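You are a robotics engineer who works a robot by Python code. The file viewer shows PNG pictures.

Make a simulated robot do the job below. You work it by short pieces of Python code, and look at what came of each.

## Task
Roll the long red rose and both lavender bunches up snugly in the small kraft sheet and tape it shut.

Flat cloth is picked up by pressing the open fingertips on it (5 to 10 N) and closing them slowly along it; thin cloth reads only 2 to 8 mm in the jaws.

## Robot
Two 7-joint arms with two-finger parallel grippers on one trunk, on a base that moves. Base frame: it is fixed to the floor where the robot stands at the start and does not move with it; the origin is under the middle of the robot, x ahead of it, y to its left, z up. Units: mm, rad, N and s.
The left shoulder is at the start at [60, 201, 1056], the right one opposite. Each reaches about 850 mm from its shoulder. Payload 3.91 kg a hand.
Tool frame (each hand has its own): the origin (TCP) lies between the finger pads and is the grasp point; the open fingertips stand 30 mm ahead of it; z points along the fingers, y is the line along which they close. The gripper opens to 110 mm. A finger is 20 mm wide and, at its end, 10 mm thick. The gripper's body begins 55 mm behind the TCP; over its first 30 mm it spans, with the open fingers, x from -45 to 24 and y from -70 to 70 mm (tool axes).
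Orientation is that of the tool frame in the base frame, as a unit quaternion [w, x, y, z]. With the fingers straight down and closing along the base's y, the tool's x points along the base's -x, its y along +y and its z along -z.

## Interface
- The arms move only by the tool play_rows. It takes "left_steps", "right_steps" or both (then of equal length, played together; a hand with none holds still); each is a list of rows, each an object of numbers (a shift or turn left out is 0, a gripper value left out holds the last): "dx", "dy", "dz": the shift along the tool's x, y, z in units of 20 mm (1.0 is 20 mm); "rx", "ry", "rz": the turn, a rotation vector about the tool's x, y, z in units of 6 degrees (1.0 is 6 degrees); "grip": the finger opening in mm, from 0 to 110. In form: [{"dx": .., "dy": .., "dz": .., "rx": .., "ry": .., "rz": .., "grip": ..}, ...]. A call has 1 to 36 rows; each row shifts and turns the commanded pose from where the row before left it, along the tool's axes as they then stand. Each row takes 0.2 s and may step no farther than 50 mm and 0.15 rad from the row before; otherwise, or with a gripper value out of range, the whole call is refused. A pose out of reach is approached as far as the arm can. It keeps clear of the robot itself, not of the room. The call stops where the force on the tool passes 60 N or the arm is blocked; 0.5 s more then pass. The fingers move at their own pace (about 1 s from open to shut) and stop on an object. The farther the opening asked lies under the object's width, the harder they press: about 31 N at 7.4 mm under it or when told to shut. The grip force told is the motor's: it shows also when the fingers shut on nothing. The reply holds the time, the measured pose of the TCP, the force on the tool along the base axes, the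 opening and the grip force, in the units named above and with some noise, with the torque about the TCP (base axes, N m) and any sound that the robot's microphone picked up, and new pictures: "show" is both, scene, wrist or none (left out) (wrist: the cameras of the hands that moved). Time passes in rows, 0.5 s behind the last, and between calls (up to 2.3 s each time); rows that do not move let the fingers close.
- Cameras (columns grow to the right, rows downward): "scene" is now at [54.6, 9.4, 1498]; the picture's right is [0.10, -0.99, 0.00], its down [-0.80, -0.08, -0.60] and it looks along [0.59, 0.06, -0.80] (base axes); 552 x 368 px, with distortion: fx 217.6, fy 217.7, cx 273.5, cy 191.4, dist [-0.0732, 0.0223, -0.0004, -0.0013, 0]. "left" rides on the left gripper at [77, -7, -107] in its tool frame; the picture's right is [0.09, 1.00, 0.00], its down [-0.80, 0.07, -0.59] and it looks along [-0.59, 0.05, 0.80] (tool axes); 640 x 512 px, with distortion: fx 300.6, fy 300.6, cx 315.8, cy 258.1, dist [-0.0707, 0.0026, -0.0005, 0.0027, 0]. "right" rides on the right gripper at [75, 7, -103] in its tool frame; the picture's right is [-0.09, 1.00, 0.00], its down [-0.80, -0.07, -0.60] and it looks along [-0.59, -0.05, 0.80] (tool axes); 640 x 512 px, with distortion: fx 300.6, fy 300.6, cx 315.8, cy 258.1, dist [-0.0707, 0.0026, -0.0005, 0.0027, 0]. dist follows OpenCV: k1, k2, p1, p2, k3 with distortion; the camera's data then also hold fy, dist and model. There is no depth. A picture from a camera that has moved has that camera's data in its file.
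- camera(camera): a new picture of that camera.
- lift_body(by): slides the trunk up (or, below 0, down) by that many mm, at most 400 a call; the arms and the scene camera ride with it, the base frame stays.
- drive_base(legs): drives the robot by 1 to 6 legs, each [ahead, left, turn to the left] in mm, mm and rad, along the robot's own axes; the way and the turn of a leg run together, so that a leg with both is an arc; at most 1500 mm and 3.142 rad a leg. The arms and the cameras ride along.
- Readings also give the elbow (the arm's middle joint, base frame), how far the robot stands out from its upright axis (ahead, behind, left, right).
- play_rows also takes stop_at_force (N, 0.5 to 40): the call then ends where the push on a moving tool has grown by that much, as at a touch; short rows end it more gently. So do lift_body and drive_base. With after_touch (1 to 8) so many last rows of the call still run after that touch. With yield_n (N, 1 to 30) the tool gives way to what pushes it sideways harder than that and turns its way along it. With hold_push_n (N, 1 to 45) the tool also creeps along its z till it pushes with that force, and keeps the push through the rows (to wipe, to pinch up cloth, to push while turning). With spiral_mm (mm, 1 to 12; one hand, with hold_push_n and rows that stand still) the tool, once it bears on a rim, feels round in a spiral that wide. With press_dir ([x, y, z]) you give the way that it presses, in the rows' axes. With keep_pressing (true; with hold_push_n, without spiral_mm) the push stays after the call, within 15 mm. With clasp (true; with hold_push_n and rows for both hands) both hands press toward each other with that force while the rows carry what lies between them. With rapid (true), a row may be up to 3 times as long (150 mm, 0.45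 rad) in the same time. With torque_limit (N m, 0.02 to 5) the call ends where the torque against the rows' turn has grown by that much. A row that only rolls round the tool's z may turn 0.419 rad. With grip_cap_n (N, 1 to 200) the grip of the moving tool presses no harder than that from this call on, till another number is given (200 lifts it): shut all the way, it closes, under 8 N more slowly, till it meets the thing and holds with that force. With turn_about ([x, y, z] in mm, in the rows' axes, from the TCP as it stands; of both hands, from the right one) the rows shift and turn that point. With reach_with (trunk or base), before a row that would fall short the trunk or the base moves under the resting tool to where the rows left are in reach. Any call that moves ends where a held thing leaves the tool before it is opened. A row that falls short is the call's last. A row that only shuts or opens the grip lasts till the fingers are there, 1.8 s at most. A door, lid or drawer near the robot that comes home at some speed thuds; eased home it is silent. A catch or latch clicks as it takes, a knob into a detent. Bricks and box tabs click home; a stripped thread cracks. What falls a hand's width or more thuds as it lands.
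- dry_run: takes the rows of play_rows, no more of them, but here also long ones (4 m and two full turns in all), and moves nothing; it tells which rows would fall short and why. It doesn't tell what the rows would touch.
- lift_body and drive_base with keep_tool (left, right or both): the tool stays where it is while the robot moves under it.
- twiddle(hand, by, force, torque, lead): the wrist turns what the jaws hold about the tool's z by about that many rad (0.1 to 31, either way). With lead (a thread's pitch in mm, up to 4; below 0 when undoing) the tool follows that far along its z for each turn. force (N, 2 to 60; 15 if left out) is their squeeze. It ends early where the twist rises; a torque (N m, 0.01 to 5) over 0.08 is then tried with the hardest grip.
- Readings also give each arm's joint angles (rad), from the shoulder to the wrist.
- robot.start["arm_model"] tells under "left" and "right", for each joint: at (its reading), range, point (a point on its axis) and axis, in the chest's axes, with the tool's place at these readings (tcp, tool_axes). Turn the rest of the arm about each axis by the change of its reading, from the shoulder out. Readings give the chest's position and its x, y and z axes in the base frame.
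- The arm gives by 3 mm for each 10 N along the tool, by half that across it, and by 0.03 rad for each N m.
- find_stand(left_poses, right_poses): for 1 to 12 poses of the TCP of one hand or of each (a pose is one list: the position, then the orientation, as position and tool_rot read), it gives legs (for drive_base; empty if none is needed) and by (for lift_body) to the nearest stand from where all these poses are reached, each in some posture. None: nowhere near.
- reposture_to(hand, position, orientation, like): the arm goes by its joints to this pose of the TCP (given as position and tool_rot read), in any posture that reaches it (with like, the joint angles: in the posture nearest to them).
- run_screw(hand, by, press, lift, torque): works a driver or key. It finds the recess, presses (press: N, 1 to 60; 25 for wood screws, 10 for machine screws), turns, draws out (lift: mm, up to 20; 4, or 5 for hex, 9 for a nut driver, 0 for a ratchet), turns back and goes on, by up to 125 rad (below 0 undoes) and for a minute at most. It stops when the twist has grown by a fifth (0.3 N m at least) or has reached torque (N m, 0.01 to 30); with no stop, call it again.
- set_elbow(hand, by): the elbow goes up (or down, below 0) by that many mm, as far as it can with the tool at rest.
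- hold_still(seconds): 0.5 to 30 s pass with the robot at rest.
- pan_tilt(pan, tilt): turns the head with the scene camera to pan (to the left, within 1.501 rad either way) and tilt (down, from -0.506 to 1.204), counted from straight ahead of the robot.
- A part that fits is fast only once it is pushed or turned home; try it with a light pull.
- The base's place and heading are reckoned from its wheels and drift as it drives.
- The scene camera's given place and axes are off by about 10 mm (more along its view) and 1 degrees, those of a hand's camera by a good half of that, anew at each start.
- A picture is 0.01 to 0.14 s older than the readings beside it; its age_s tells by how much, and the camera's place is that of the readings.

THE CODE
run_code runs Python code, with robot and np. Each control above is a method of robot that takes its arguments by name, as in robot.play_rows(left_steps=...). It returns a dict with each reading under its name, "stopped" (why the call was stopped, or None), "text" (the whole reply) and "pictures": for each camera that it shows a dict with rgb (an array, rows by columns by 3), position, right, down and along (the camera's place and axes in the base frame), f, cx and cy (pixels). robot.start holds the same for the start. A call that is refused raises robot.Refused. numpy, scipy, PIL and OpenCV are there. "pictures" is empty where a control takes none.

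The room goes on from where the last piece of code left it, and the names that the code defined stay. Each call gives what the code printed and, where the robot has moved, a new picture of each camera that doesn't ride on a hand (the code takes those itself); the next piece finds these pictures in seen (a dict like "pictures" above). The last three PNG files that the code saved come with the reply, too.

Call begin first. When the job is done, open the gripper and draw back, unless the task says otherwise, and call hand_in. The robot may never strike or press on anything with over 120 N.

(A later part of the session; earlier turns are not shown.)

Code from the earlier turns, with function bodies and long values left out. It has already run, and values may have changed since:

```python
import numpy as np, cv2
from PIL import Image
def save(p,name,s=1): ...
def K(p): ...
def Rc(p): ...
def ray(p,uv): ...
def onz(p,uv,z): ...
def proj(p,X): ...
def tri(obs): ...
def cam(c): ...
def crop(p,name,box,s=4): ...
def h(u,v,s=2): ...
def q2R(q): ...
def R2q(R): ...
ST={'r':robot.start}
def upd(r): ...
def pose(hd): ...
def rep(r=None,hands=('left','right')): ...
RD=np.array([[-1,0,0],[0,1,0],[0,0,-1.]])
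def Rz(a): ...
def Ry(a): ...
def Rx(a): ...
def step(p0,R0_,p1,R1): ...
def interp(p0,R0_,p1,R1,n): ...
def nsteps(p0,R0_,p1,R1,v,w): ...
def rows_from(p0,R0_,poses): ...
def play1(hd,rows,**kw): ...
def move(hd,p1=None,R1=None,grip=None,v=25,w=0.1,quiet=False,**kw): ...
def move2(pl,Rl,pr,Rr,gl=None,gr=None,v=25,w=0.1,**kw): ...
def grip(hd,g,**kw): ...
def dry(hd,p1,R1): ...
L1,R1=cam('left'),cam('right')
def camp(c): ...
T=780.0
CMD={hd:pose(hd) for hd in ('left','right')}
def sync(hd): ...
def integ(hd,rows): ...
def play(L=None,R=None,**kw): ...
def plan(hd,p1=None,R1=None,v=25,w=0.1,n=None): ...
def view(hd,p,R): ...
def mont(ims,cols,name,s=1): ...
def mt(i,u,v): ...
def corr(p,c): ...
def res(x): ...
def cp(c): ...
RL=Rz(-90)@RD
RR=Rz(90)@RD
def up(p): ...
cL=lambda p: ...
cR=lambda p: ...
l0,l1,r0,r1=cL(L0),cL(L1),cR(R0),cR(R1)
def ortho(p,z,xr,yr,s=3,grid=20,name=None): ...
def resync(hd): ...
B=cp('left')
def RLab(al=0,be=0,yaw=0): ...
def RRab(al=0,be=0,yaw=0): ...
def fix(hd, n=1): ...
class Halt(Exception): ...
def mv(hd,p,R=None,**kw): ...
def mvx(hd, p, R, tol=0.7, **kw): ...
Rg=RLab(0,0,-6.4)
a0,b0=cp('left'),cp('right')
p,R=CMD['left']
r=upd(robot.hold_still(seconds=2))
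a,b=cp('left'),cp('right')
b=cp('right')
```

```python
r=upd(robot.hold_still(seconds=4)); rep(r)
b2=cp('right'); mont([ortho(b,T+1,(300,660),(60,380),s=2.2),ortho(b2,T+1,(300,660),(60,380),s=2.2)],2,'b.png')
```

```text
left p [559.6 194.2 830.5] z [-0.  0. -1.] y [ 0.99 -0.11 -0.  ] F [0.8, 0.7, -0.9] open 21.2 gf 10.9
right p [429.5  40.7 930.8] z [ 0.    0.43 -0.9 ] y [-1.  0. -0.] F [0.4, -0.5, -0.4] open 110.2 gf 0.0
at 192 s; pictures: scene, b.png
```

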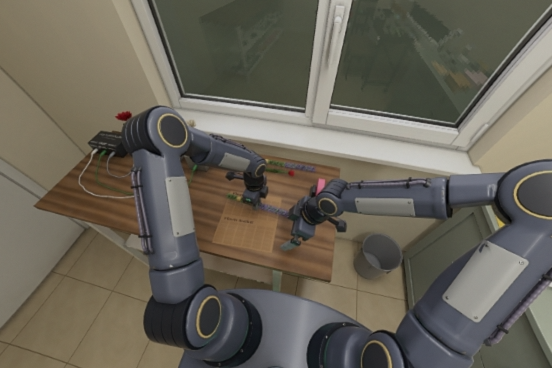

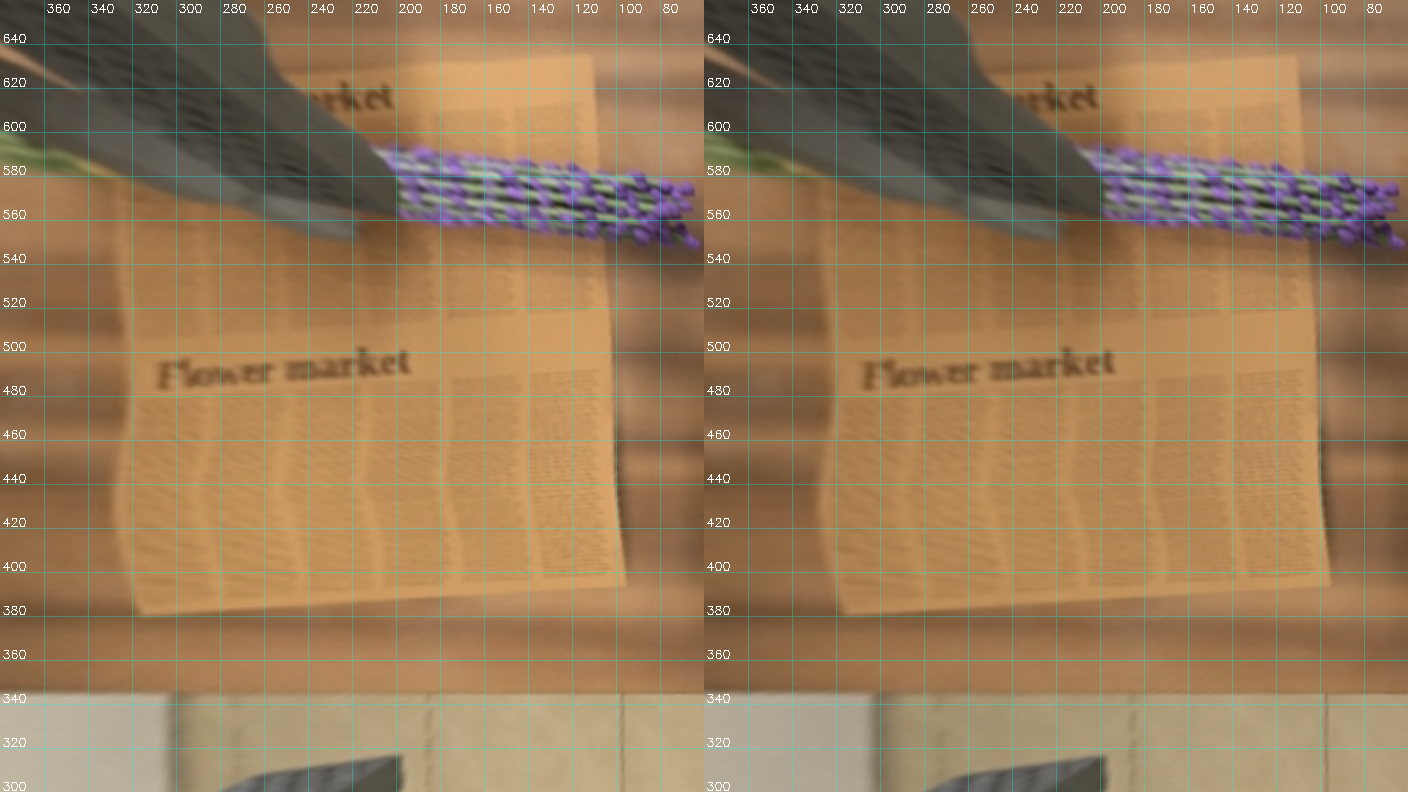

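```python
mv('right',[450,-10,930],Rx(25)@RR)
Rp=RLab(0,0,3.4)
mv('left',[497,213,830],Rp,v=6,w=0.03)
mvx('left',[497,213,820],Rp,v=4)
mv('left',[497,213,813.7],Rp,v=2)
a0=cp('left')
r=play1('left',[{'grip':26},{},{},{},{'grip':34},{},{}]); rep(r,('left',))
mv('left',[497,213,880],Rp,v=10)
a=cp('left'); mont([up(a0),up(a)],2,'a.png',1.2)
mv('left',[560,210,990],Ry(20)@RD,grip=110)
a=cp('left'); ortho(a,T+6,(340,660),(40,380),s=2.5,name='b.png')
```

```text
right p [450.4  -9.3 929.2] z [ 0.    0.43 -0.9 ] y [-1.  0. -0.] F [-0.7, -0.1, 0.0] open 110.2 gf 0.0
left p [498.5 211.6 830.5] z [ 0.   -0.01 -1.  ] y [ 1.    0.06 -0.  ] F [0.7, -0.4, -0.6] open 21.2 gf 10.9
left p [497.9 211.5 818.5] z [ 0.   -0.01 -1.  ] y [ 1.    0.05 -0.  ] F [-0.2, -0.5, -0.8] open 21.2 gf 10.4
left p [496.3 212.  813.3] z [ 0.   -0.01 -1.  ] y [ 1.    0.06 -0.  ] F [0.2, -0.1, -0.4] open 21.2 gf 10.4
left p [496.1 211.7 813.1] z [ 0. -0. -1.] y [1.   0.06 0.  ] F [-0.3, 0.5, -0.3] open 34.5 gf 0.0
left p [496.2 211.7 878.4] z [ 0. -0. -1.] y [1.   0.06 0.  ] F [-0.1, 0.0, -0.2] open 34.5 gf 0.1
left p [557.7 208.5 990.2] z [-0.34  0.   -0.94] y [ 0.01  1.   -0.  ] F [-0.2, -0.1, -0.1] open 110.1 gf 0.0
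at 206 s; pictures: scene, a.png, b.png
```

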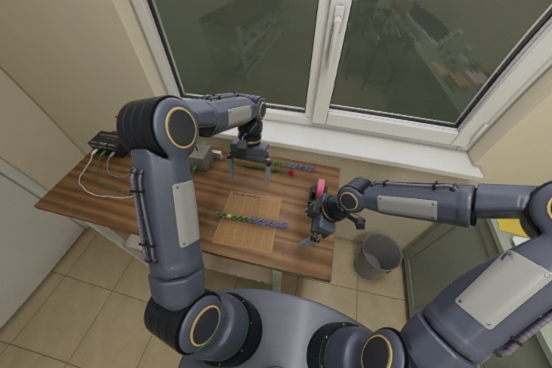

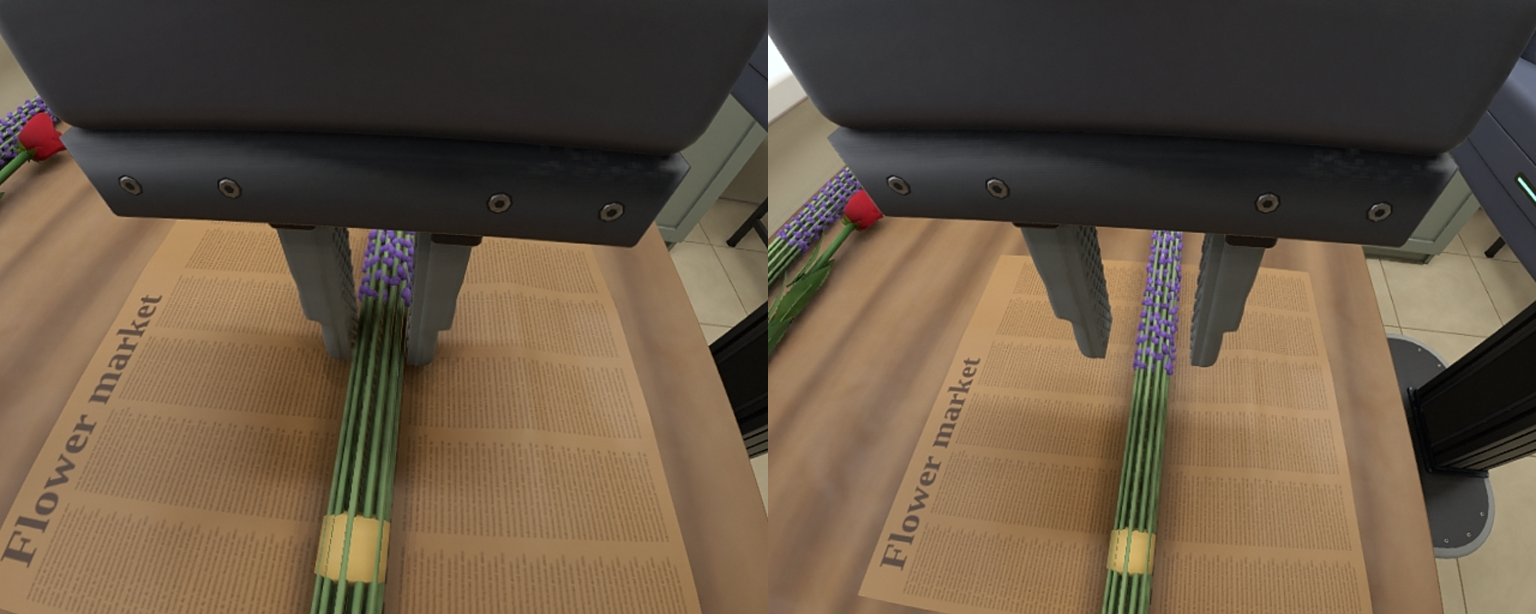

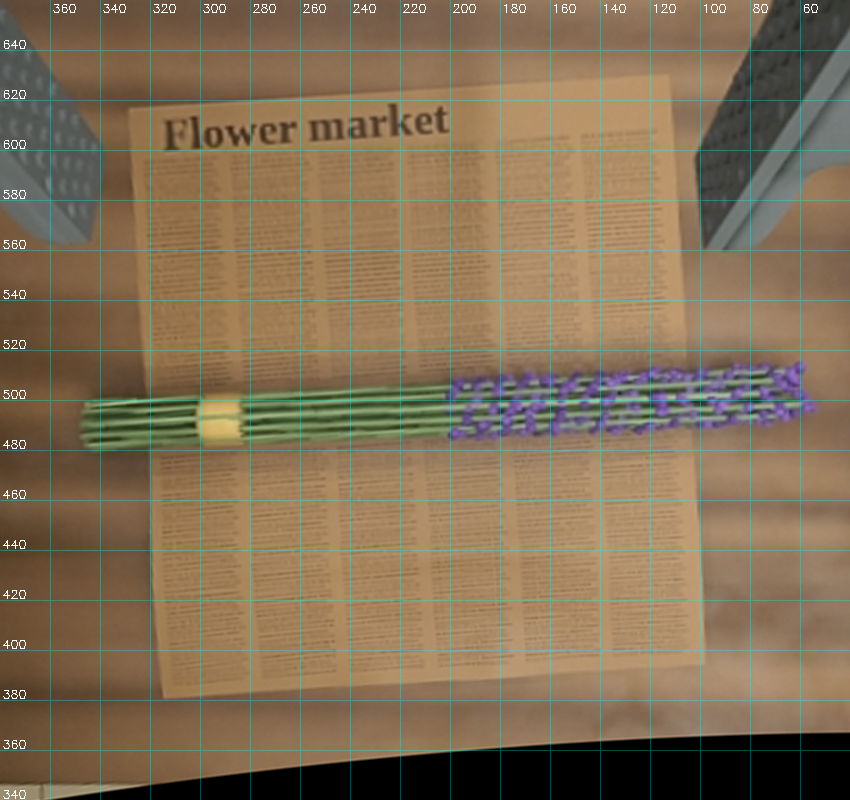

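```python
for al in (4,6,8):
    print(al,end=' '); dry('left',[812-30*np.sin(np.radians(al)),143,814],RLab(al,0,0))
mv('left',[740,160,930],RLab(8,0,0),grip=36)
mvx('left',[803,143,850],RLab(8,0,0))
a=cp('left')
ortho(a,T+11,(730,860),(60,290),s=4,name='b.png'); Image.fromarray(up(a)).save('a.png')
```

```text
4 left hand would fall short: row 12 (row 12: joint 4 at its end (1 is at the shoulder); short by 27.0 mm and 0.14 rad; no clear posture reaches the last pose from here; it does with the base 100.0 mm ahead and 0.0 to the left; it does with the tool turned by [0.0, -0.524, 0.0] rad about the base axes; with reach_with the robot looks for a place from which the rows are in reach)
6 left hand would fall short: row 12 (row 12: joint 4 at its end (1 is at the shoulder); short by 14.0 mm and 0.07 rad; no clear posture reaches the last pose from here; it does with the base 100.0 mm ahead and 0.0 to the left; it does with the tool turned by [0.0, -0.524, 0.0] rad about the base axes; with reach_with the robot looks for a place from which the rows are in reach)
8 every row is in reach
left p [740.7 160.  931.2] z [ 0.14 -0.01 -0.99] y [ 0.99 -0.01  0.14] F [0.0, -0.3, 0.4] open 37.9 gf 0.1
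left p [802.  142.1 849.8] z [ 0.14 -0.   -0.99] y [ 0.99 -0.01  0.14] F [0.0, 0.1, -0.2] open 35.9 gf 0.0
at 213 s; pictures: scene, b.png, a.png
```

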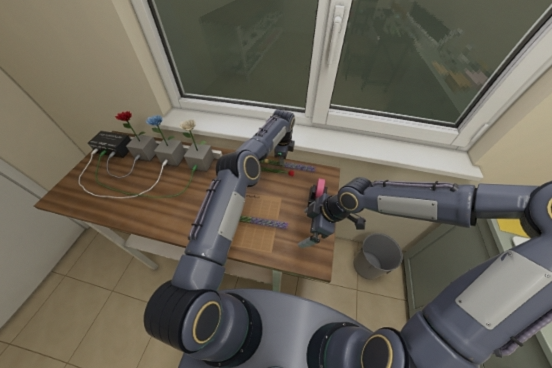

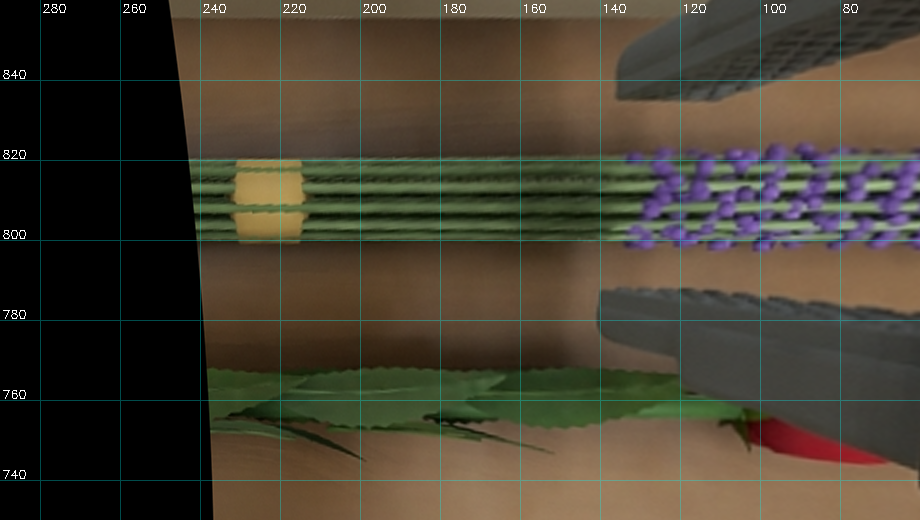

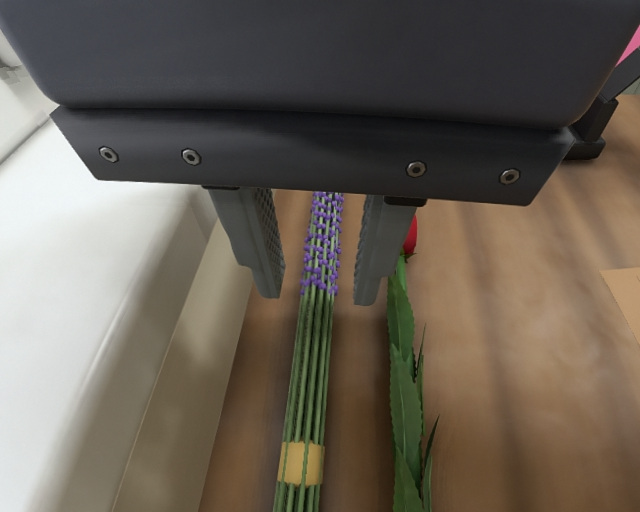

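```python
def unflip(u,v): return (639-u,511-v)
def xz(p,uv):
    d=ray(p,uv); return p['position'][[0,2]],d[[0,2]]
def isect(A,B):
    (o1,d1),(o2,d2)=A,B; t=np.linalg.solve(np.array([d1,-d2]).T,o2-o1); return (o1+d1*t[0]).round(1)
print(a['position'])
mont([up(a)[150:,:330],up(B)[60:422,:330]],2,'a.png',2.5)
print(B['position'])
for uv in [(130,330),(100,290),(60,330),(0,400)]:
    print(uv,[isect(xz(a,unflip(*uv)),xz(l1,h(60,v))) for v in (614,630,650)])
crop(L1,'b.png',(0,260,120,400),6)
```

```text
[775.70374472 222.91486982 955.08801109]
[ 640.52844314  190.19992046 1067.83811291]
(130, 330) [array([964.6, 758.4]), array([882.1, 844.3]), array([819.7, 909.3])]
(100, 290) [array([  78.1, 1527.5]), array([-8875.4,  8873.3]), array([1013.2,  760.2])]
(60, 330) [array([ 473.9, 1184.1]), array([ 413.4, 1230. ]), array([-259.9, 1740.8])]
(0, 400) [array([ 583.4, 1089.1]), array([ 591.4, 1083.5]), array([ 613.3, 1068.2])]
at 213 s; pictures: a.png, b.png
```

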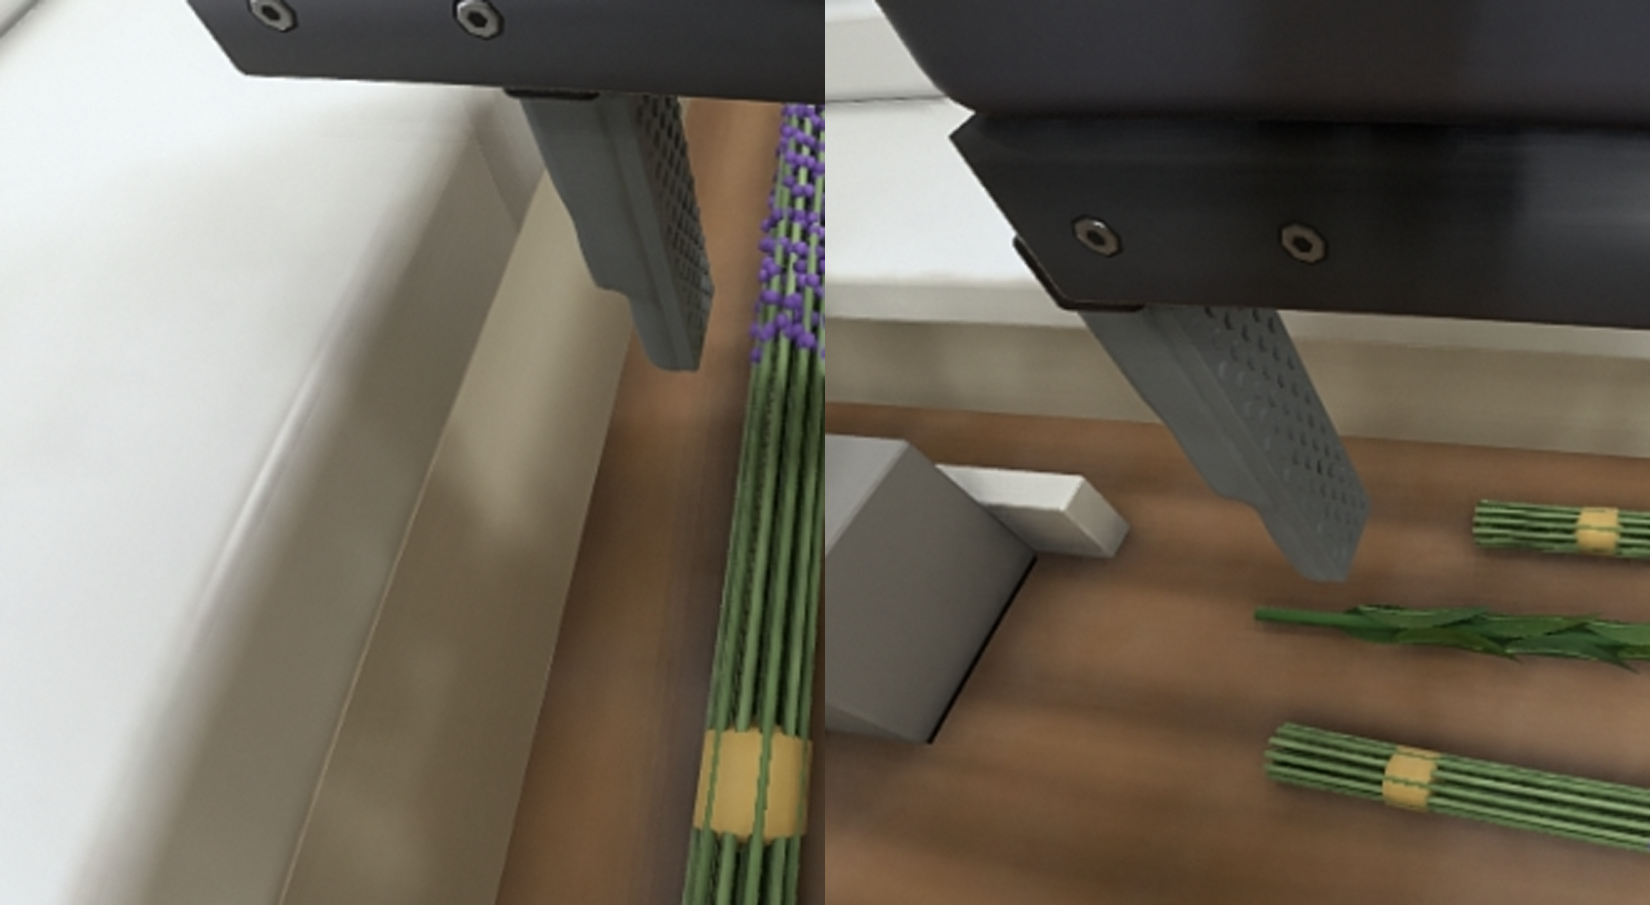

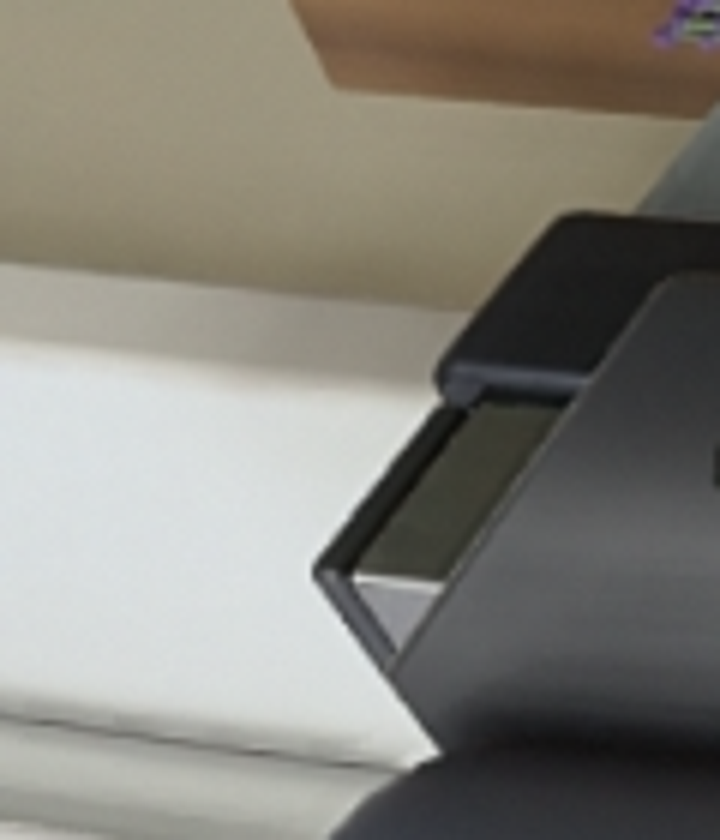

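```python
# lower and upper front edge of the sill
for n,ua,ub,ul in [('low',(380/2.5,150+600/2.5),((860-825)/2.5,60+318/2.5),(200/6,260+287/6)),('top',(215/2.5,150+600/2.5),((860-825)/2.5,60+283/2.5),(200/6,260+362/6))]:
    print(n,isect(xz(a,unflip(*ua)),xz(B,unflip(*ub))),isect(xz(a,unflip(*ua)),xz(l1,ul)),isect(xz(a,unflip(*ua)),xz(l0,h(50,681 if n=='low' else 700))))
# body corner at planned grip
for al in (8,12,16):
    R=RLab(al,0,0); p=np.array([811,143,784])-30*R[:,2]
    print(al,p.round(1),[(p+R@np.array([0,y,z])).round(0)[[0,2]] for y,z in [(70,-55),(70,-75),(85,-85),(85,-120)]])
```

```text
low [843.  866.7] [846.8 861.7] [850.  857.5]
top [892.3 842.7] [878.3 856.3] [863.4 870.5]
8 [806.8 143.  813.7] [array([868., 878.]), array([866., 898.]), array([879., 910.]), array([874., 944.])]
12 [804.8 143.  813.3] [array([862., 882.]), array([858., 901.]), array([870., 914.]), array([863., 948.])]
16 [802.7 143.  812.8] [array([855., 885.]), array([849., 904.]), array([861., 918.]), array([851., 952.])]
at 213 s; pictures: none, as the robot has not moved
```

```python
mv('right',[480,-40,960],Ry(-30)@RD)
b=cp('right'); print(b['position']); Image.fromarray(cv2.resize(up(b),None,fx=2,fy=2,interpolation=cv2.INTER_CUBIC)).save('a.png')
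```

```text
right p [479.1 -38.3 959. ] z [ 0.5  -0.   -0.86] y [0.01 1.   0.  ] F [0.3, 0.6, 0.4] open 110.2 gf 0.2
[ 345.90258434  -31.50378568 1020.99702899]
at 217 s; pictures: scene, a.png
```

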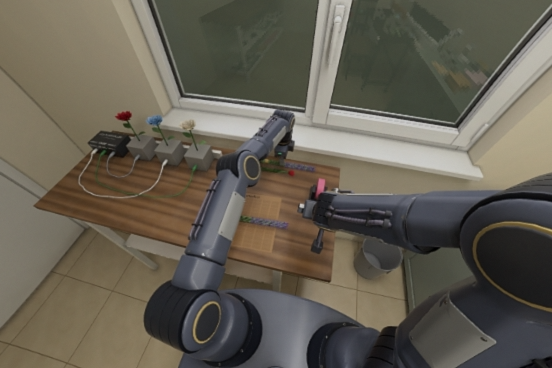

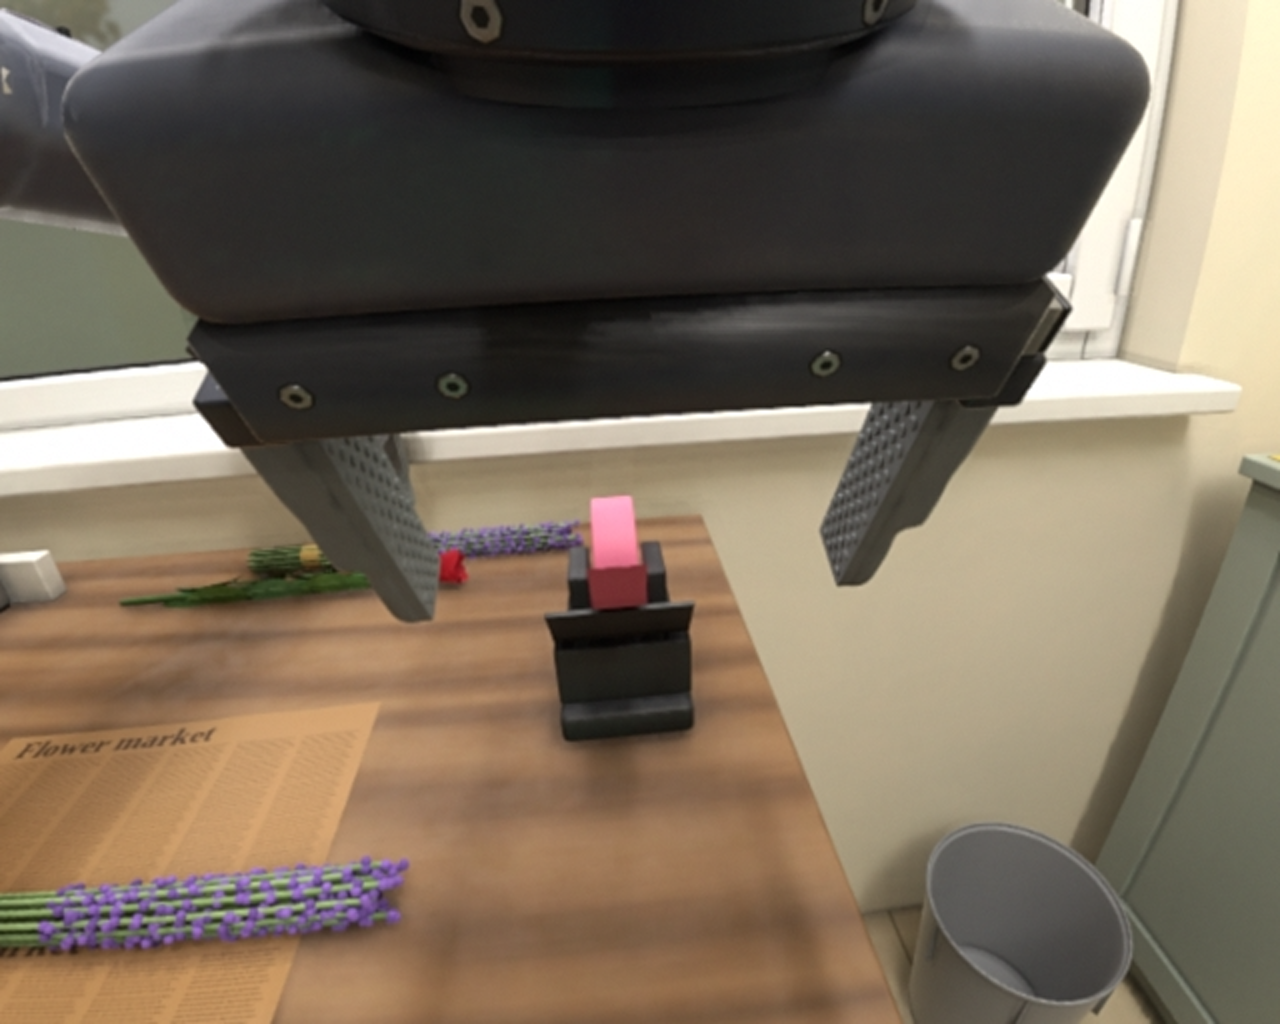

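```python
for n,ua,ub in [('low',(380/2.5,150+600/2.5),(600/2,449/2)),('top',(215/2.5,150+600/2.5),(600/2,423/2))]:
    print(n,isect(xz(a,unflip(*ua)),xz(b,unflip(*ub))))
```

```text
low [853.3 853.2]
top [858.4 875.4]
at 217 s; pictures: none, as the robot has not moved
```

```python
mv('right',[450,-10,930],Rx(25)@RR)
Rg=RLab(2,0,0.7)
mv('left',[760,195,860],Rg,grip=36)
mvx('left',[759.5,195,830],Rg)
a0=cp('left')
r=mv('left',[760,195,808],Rg,v=1.5,stop_at_force=3)
p,R=CMD['left']; mv('left',p+[0,0,0.6],R)
r=play1('left',[{'grip':0}]+[{}]*6,grip_cap_n=10); rep(r,('left',))
a1=cp('left')
p,R=CMD['left']; mv('left',p+[0,0,10],R,v=3)
r=upd(robot.hold_still(seconds=2)); rep(r,('left',))
a=cp('left'); mont([up(a0),up(a1),up(a)],3,'a.png',1)
```

```text
right p [449.  -10.7 930.2] z [ 0.    0.43 -0.9 ] y [-1.    0.01 -0.  ] F [-0.1, 0.5, -0.5] open 110.2 gf 0.1
left p [758.4 195.1 860.4] z [ 0.04 -0.01 -1.  ] y [1.   0.   0.04] F [0.2, -0.7, -0.7] open 35.9 gf 0.0
left p [761.5 194.2 829.1] z [ 0.04 -0.01 -1.  ] y [1.   0.   0.04] F [0.1, 0.5, 0.0] open 35.9 gf 0.1
left p [760.4 194.6 811. ] z [ 0.04 -0.01 -1.  ] y [1.   0.   0.04] F [-0.2, 0.9, -0.2] open 36.0 gf 0.0
STOPPED stopped in row 15 (left hand): the force on the tool changed by as much as was asked; the commanded pose now lies on the row's line, as far along as the tool got
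left p [760.4 194.6 811. ] z [ 0.04 -0.01 -1.  ] y [1.   0.   0.04] F [-1.1, 0.3, 0.5] open 36.0 gf 0.1
left p [760.2 194.4 810.9] z [ 0.04 -0.01 -1.  ] y [1.   0.01 0.04] F [-0.3, -0.1, 0.5] open 20.2 gf 8.7
left p [761.4 194.9 821.2] z [ 0.04 -0.01 -1.  ] y [1.   0.01 0.04] F [0.5, -0.3, 0.2] open 20.2 gf 8.6
left p [761.4 194.9 821. ] z [ 0.04 -0.01 -1.  ] y [1.   0.01 0.04] F [0.2, 0.1, -0.2] open 20.2 gf 8.4
at 234 s; pictures: scene, a.png
```

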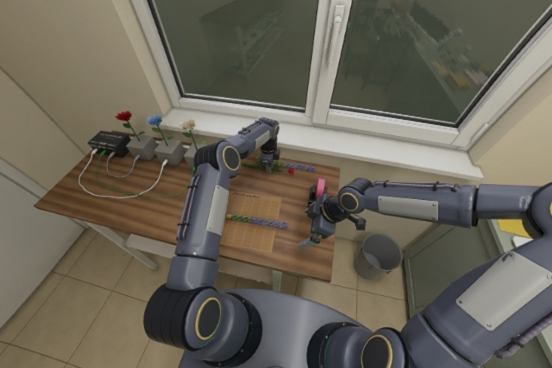

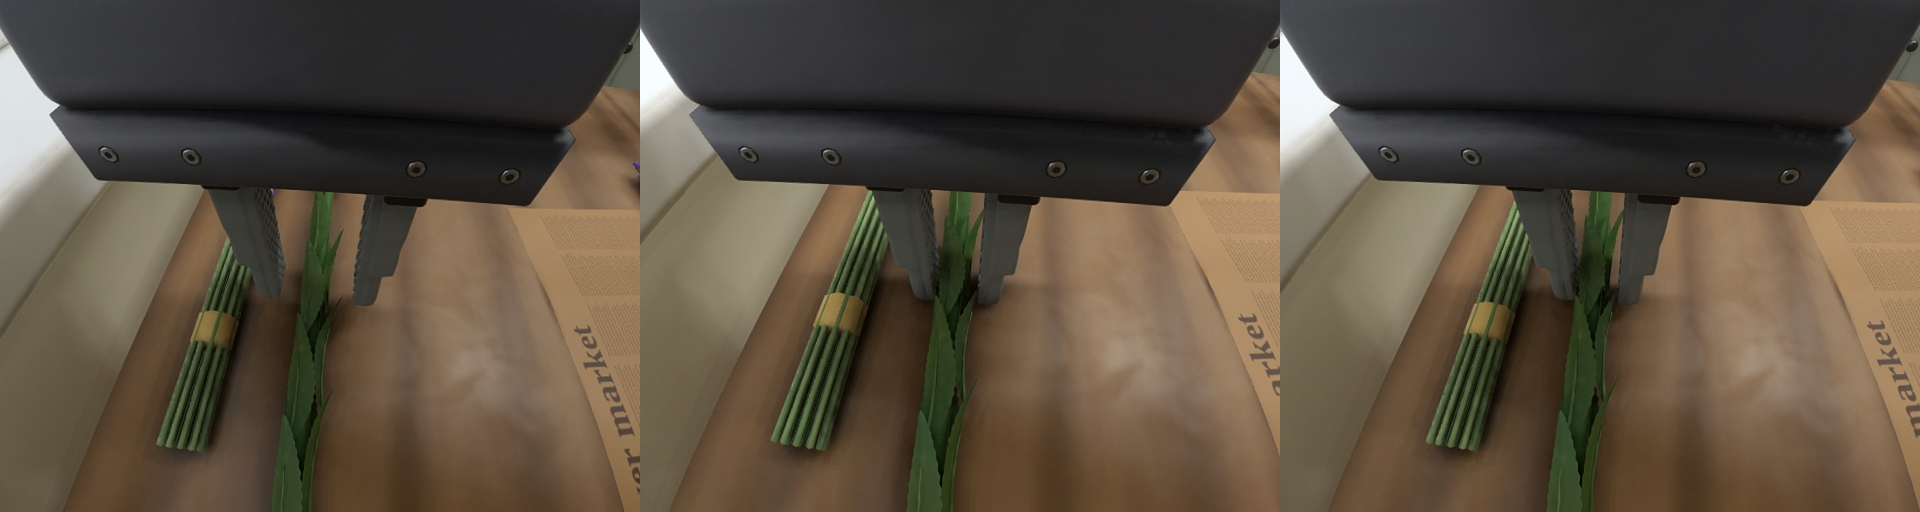

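```python
Rp=RLab(0,0,3.4)
mv('left',[740,195,826],Rg,v=6)
mv('left',[600,190,826],Rp,v=9,w=0.03)
mv('left',[537,162,826],Rp,v=7)
mvx('left',[537,162,820],Rp,v=4)
mv('left',[537,162,813.5],Rp,v=2)
a0=cp('left')
r=play1('left',[{'grip':24},{},{},{},{'grip':28},{},{}]); rep(r,('left',))
mv('left',[537,162,870],Rp,v=8)
a=cp('left'); mont([up(a0),up(a)],2,'a.png',1.2)
```

```text
left p [737.6 193.3 825. ] z [ 0.04  0.   -1.  ] y [1.   0.01 0.04] F [-0.6, 0.3, 0.9] open 20.2 gf 8.9
left p [599.6 188.6 826.3] z [-0.  0. -1.] y [1.   0.06 0.  ] F [-0.2, -0.3, -1.1] open 20.2 gf 8.9
left p [535.6 160.8 825.1] z [ 0.  0. -1.] y [1.   0.06 0.  ] F [-0.1, -0.1, 0.5] open 20.2 gf 8.6
left p [535.8 162.1 819.5] z [-0.  0. -1.] y [1.   0.06 0.  ] F [0.0, 0.0, 0.3] open 20.2 gf 7.9
left p [536.3 161.9 814.5] z [-0.  0. -1.] y [1.   0.06 0.  ] F [0.0, 0.9, 0.3] open 20.2 gf 8.5
left p [535.8 162.3 814. ] z [-0.  0. -1.] y [1.   0.06 0.  ] F [0.1, -0.3, 0.0] open 28.1 gf 0.0
left p [535.4 161.8 870.2] z [-0.  0. -1.] y [1.   0.06 0.  ] F [-0.4, 0.5, 0.3] open 28.1 gf 0.1
at 247 s; pictures: scene, a.png
```

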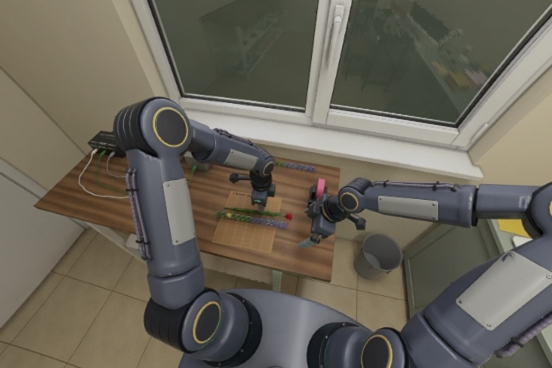

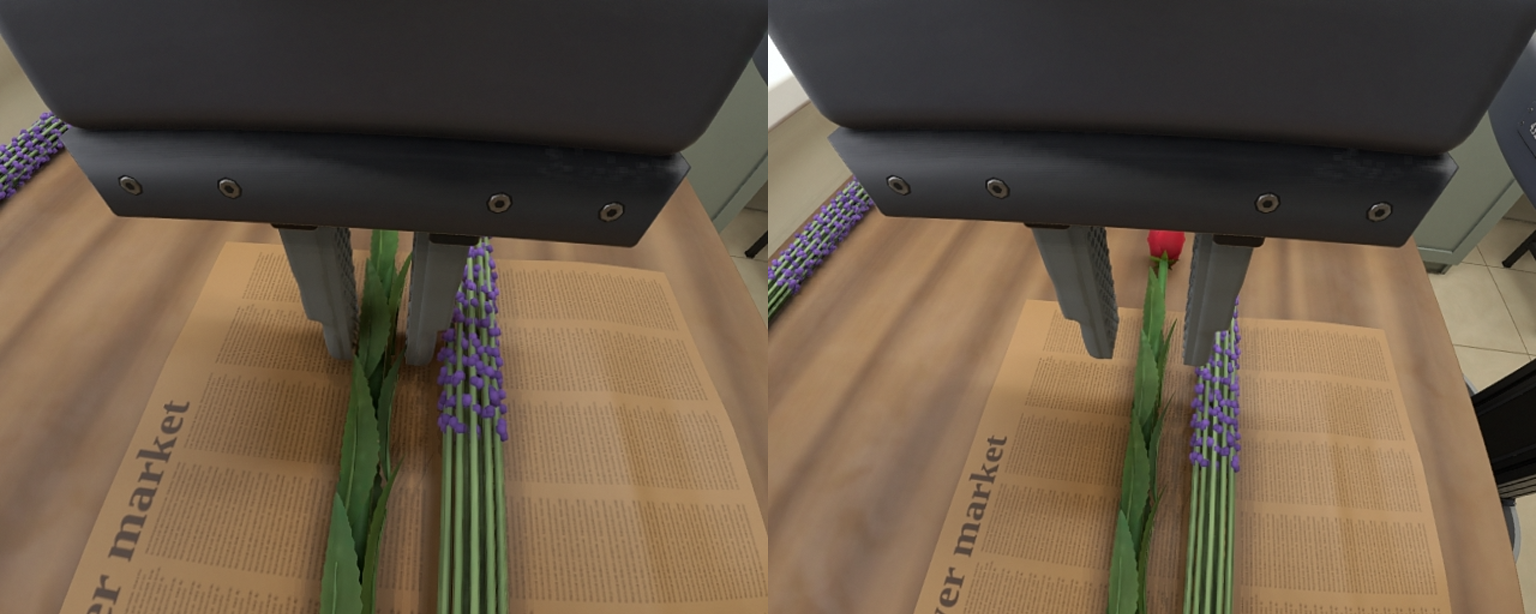

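```python
Rg=RLab(18,0,0); zt=Rg[:,2]
tip=lambda x,y,z,R: np.array([x,y,z])-30*R[:,2]
mv('left',[740,143,880],Rg,grip=36)
mvx('left',tip(805,143,812,Rg),Rg)
mv('left',tip(811,143,794,Rg),Rg,v=4,stop_at_force=5)
r=mv('left',tip(812,143,786,Rg),Rg,v=1.5,stop_at_force=3)
print(pose('left')[0]+30*zt)
r=play1('left',[{'grip':25}]+[{}]*3); p,R=CMD['left']; mv('left',p+[0,0,-1.0],R)
r=play1('left',[{'grip':0}]+[{}]*5,grip_cap_n=5); rep(r,('left',))
a0=cp('left')
p,R=CMD['left']; mv('left',p+[0,0,1.5],R)
p,R=CMD['left']; mv('left',p+[-70,0,0],R,v=5)
r=play1('left',[{'grip':28},{},{},{},{'grip':40},{},{}]); rep(r,('left',))
p,R=CMD['left']; mv('left',p-50*zt,R,v=8)
mv('left',[740,143,870],RL)
a=cp('left'); mont([up(a0),up(a)],2,'a.png',1.2)
ortho(a,T+11,(690,800),(40,260),s=4,name='b.png');
```

```text
left p [739.9 143.2 881.6] z [ 0.3   0.   -0.95] y [0.95 0.   0.3 ] F [0.2, 0.4, -0.5] open 36.4 gf 0.0
left p [796.4 142.1 839.4] z [ 0.31  0.   -0.95] y [0.95 0.   0.31] F [0.1, -1.2, -0.3] open 36.4 gf 0.1
left p [801.6 143.4 821. ] z [ 0.31  0.   -0.95] y [0.95 0.   0.31] F [0.0, 0.4, 0.0] open 36.4 gf 0.0
left p [802.  143.7 817.3] z [ 0.31  0.   -0.95] y [0.95 0.   0.31] F [-0.6, 1.2, 1.1] open 36.4 gf 0.1
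STOPPED stopped in row 6 (left hand): the force on the tool changed by as much as was asked; the commanded pose now lies on the row's line, as far along as the tool got
[811.27050983 143.7        788.76830451]
left p [802.6 142.9 816.3] z [ 0.31 -0.   -0.95] y [0.95 0.   0.31] F [-0.2, 1.2, 0.9] open 25.7 gf 0.5
left p [802.  142.7 814.8] z [ 0.31  0.   -0.95] y [0.95 0.   0.31] F [-0.2, -0.2, 0.0] open 23.1 gf 4.7
left p [801.8 142.9 818.1] z [ 0.31  0.   -0.95] y [0.95 0.   0.31] F [-0.8, 0.0, -0.8] open 23.1 gf 4.4
left p [731.  143.1 817.4] z [ 0.31  0.   -0.95] y [0.95 0.   0.31] F [-0.1, 0.1, 0.1] open 23.1 gf 5.0
left p [731.6 143.2 817.7] z [ 0.31  0.   -0.95] y [0.95 0.   0.31] F [1.7, 0.0, 1.9] open 39.8 gf 0.0
left p [716.4 143.  862.8] z [ 0.31  0.   -0.95] y [0.95 0.   0.31] F [0.8, -0.2, -0.7] open 40.2 gf 0.1
left p [739.3 143.7 867.5] z [-0. -0. -1.] y [ 1.  0. -0.] F [0.6, 0.5, 0.4] open 40.2 gf 0.0
at 267 s; pictures: scene, a.png, b.png
```

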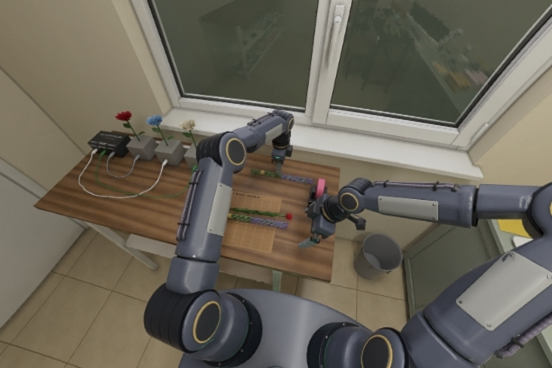

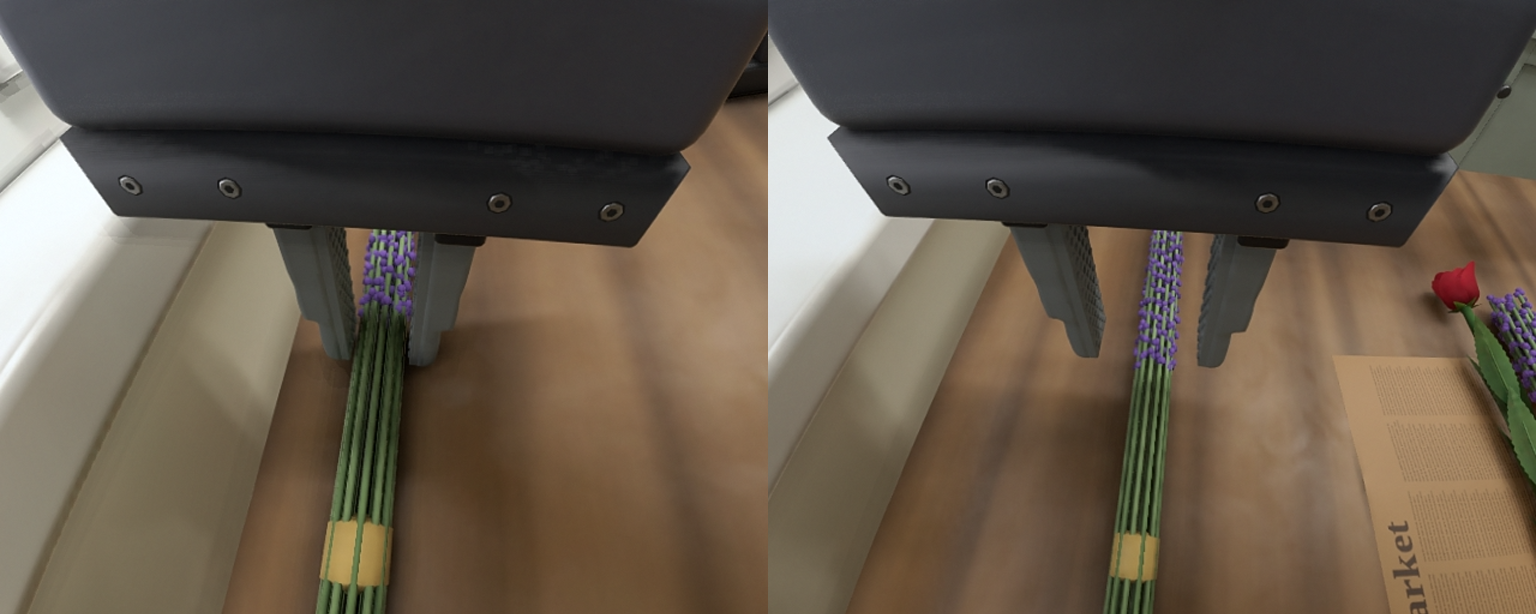

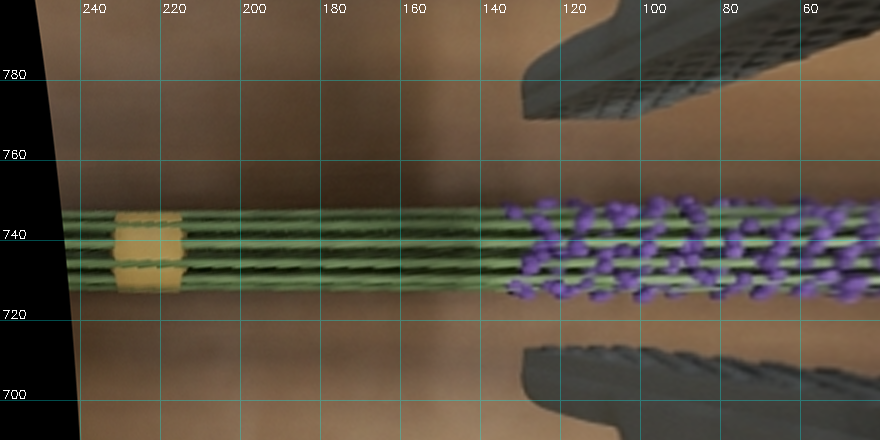

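```python
Rp=RLab(0,0,3.4)
mv('left',[518,205,870],Rp,grip=72)
a=cp('left'); o1=ortho(a,T+12,(460,580),(60,330),s=3.5)
mvx('left',[517,205,825],Rp)
mv('left',[517,205,815],Rp,v=3)
for g in (64,58,52,48,45):
    r=play1('left',[{'grip':g},{},{}],grip_cap_n=3)
rep(r,('left',))
r=play1('left',[{'grip':38},{},{},{}],grip_cap_n=3); rep(r,('left',))
a0=cp('left')
r=play1('left',[{'grip':54},{},{},{}])
mv('left',[517,205,880],Rp,v=10)
a=cp('left'); mont([up(a0),up(a)],2,'a.png',1.2)
mont([o1,ortho(a,T+12,(460,580),(60,330),s=3.5)],1,'b.png')
```

```text
left p [517.5 204.  868.1] z [ 0. -0. -1.] y [ 1.    0.06 -0.  ] F [-0.6, 0.0, 0.6] open 72.3 gf 0.0
left p [518.4 203.9 825.1] z [-0. -0. -1.] y [ 1.    0.06 -0.  ] F [-0.2, 0.5, 0.5] open 72.3 gf 0.1
left p [518.8 204.5 816. ] z [-0. -0. -1.] y [ 1.    0.06 -0.  ] F [0.6, -0.5, -0.1] open 72.3 gf 0.0
left p [516.6 203.9 814.3] z [ 0.01 -0.   -1.  ] y [1.   0.06 0.01] F [0.0, -0.7, -0.2] open 46.7 gf 0.0
left p [516.5 203.9 813.8] z [-0. -0. -1.] y [ 1.    0.06 -0.  ] F [-0.2, 0.2, -0.8] open 43.2 gf 4.1
left p [518.4 204.6 881.2] z [-0. -0. -1.] y [ 1.    0.06 -0.  ] F [-0.4, -0.2, 0.1] open 54.0 gf 0.0
at 289 s; pictures: scene, a.png, b.png
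```

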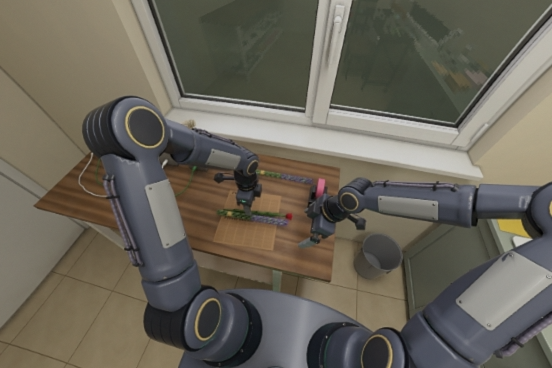

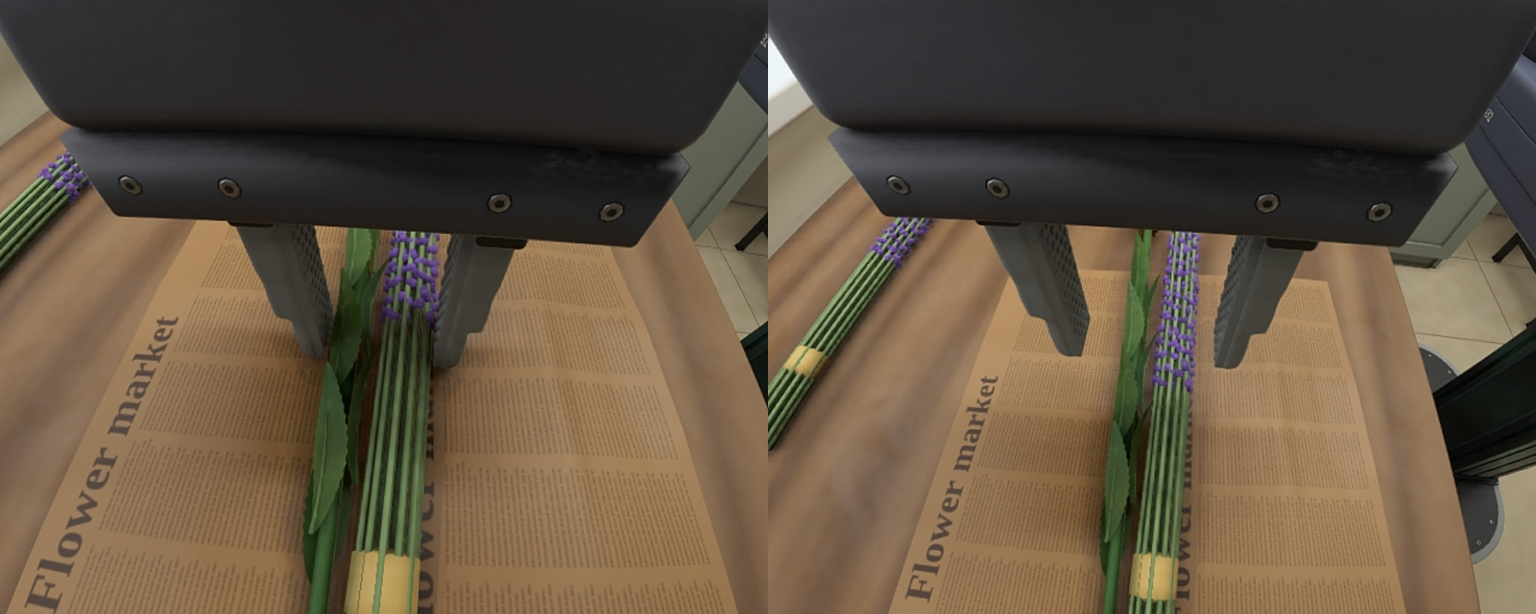

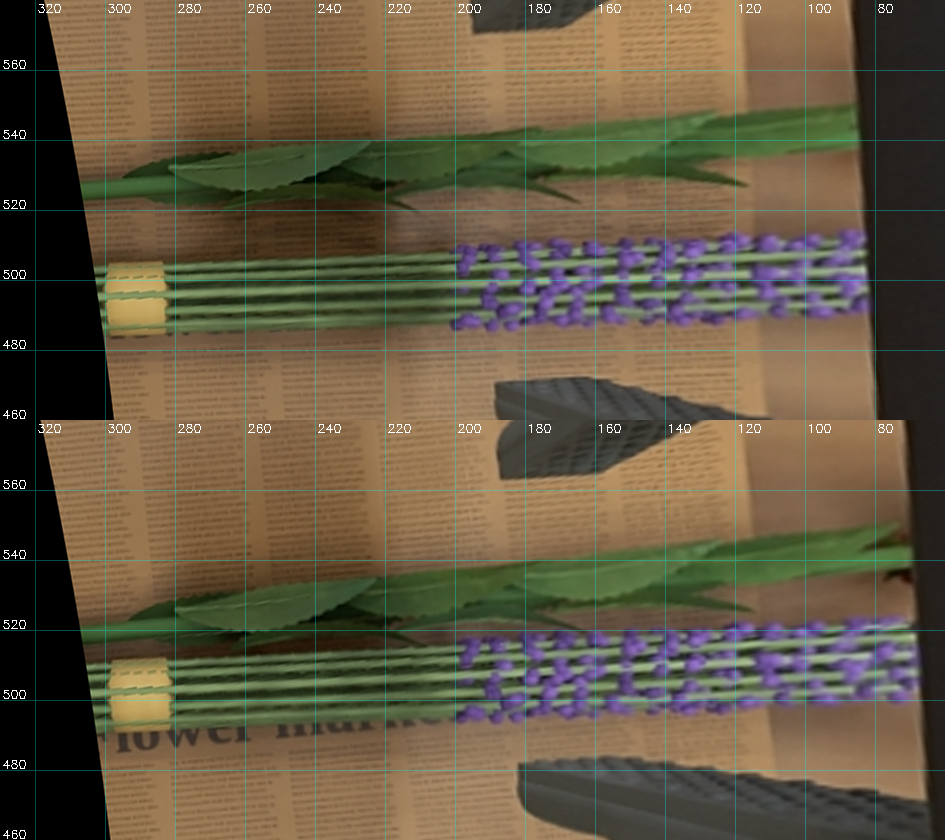

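```python
mv('left',[517,213,840],Rp,grip=58)
mvx('left',[517,213,817],Rp,v=8)
r=mv('left',[517,213,806],Rp,v=1.0,stop_at_force=3)
r=play1('left',[{}]*4,hold_push_n=3.5); rep(r,('left',))
p,R=CMD['left']
rows=rows_from(p,R,interp(p,R,p+[-66,3,0],Rz(-3.4)@R,20))
r=play1('left',rows,hold_push_n=3.5); rep(r,('left',))
p,R=CMD['left']
mv('left',p+[0,0,60],RL,v=10)
mv('left',[500,215,1000],Ry(20)@RD,grip=110)
a=cp('left'); ortho(a,T+4,(300,600),(20,380),s=2.8,name='b.png');
```

```text
left p [517.5 212.4 838.9] z [-0. -0. -1.] y [ 1.    0.06 -0.  ] F [0.1, 0.1, -0.1] open 58.2 gf 0.2
left p [516.4 213.7 816.6] z [-0. -0. -1.] y [ 1.    0.06 -0.  ] F [-0.1, -0.9, -0.5] open 58.2 gf 0.0
left p [517.9 213.  810.5] z [-0. -0. -1.] y [ 1.    0.06 -0.  ] F [0.8, -0.9, 0.7] open 58.2 gf 0.0
STOPPED stopped in row 10 (left hand): the force on the tool changed by as much as was asked; the commanded pose now lies on the row's line, as far along as the tool got
left p [517.9 212.8 810.2] z [-0. -0. -1.] y [ 1.    0.06 -0.  ] F [0.2, 0.5, 5.4] open 58.2 gf 0.1
left p [450.4 218.1 811.3] z [ 0. -0. -1.] y [1. 0. 0.] F [0.9, 0.4, 1.9] open 58.2 gf 0.1
left p [451.1 216.8 870.7] z [-0. -0. -1.] y [ 1. -0. -0.] F [-0.2, 0.9, -0.2] open 58.2 gf 0.2
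left p [500.6 214.5 998.3] z [-0.34  0.   -0.94] y [-0.  1.  0.] F [1.0, -1.0, -1.5] open 109.8 gf 0.1
at 305 s; pictures: scene, b.png
```

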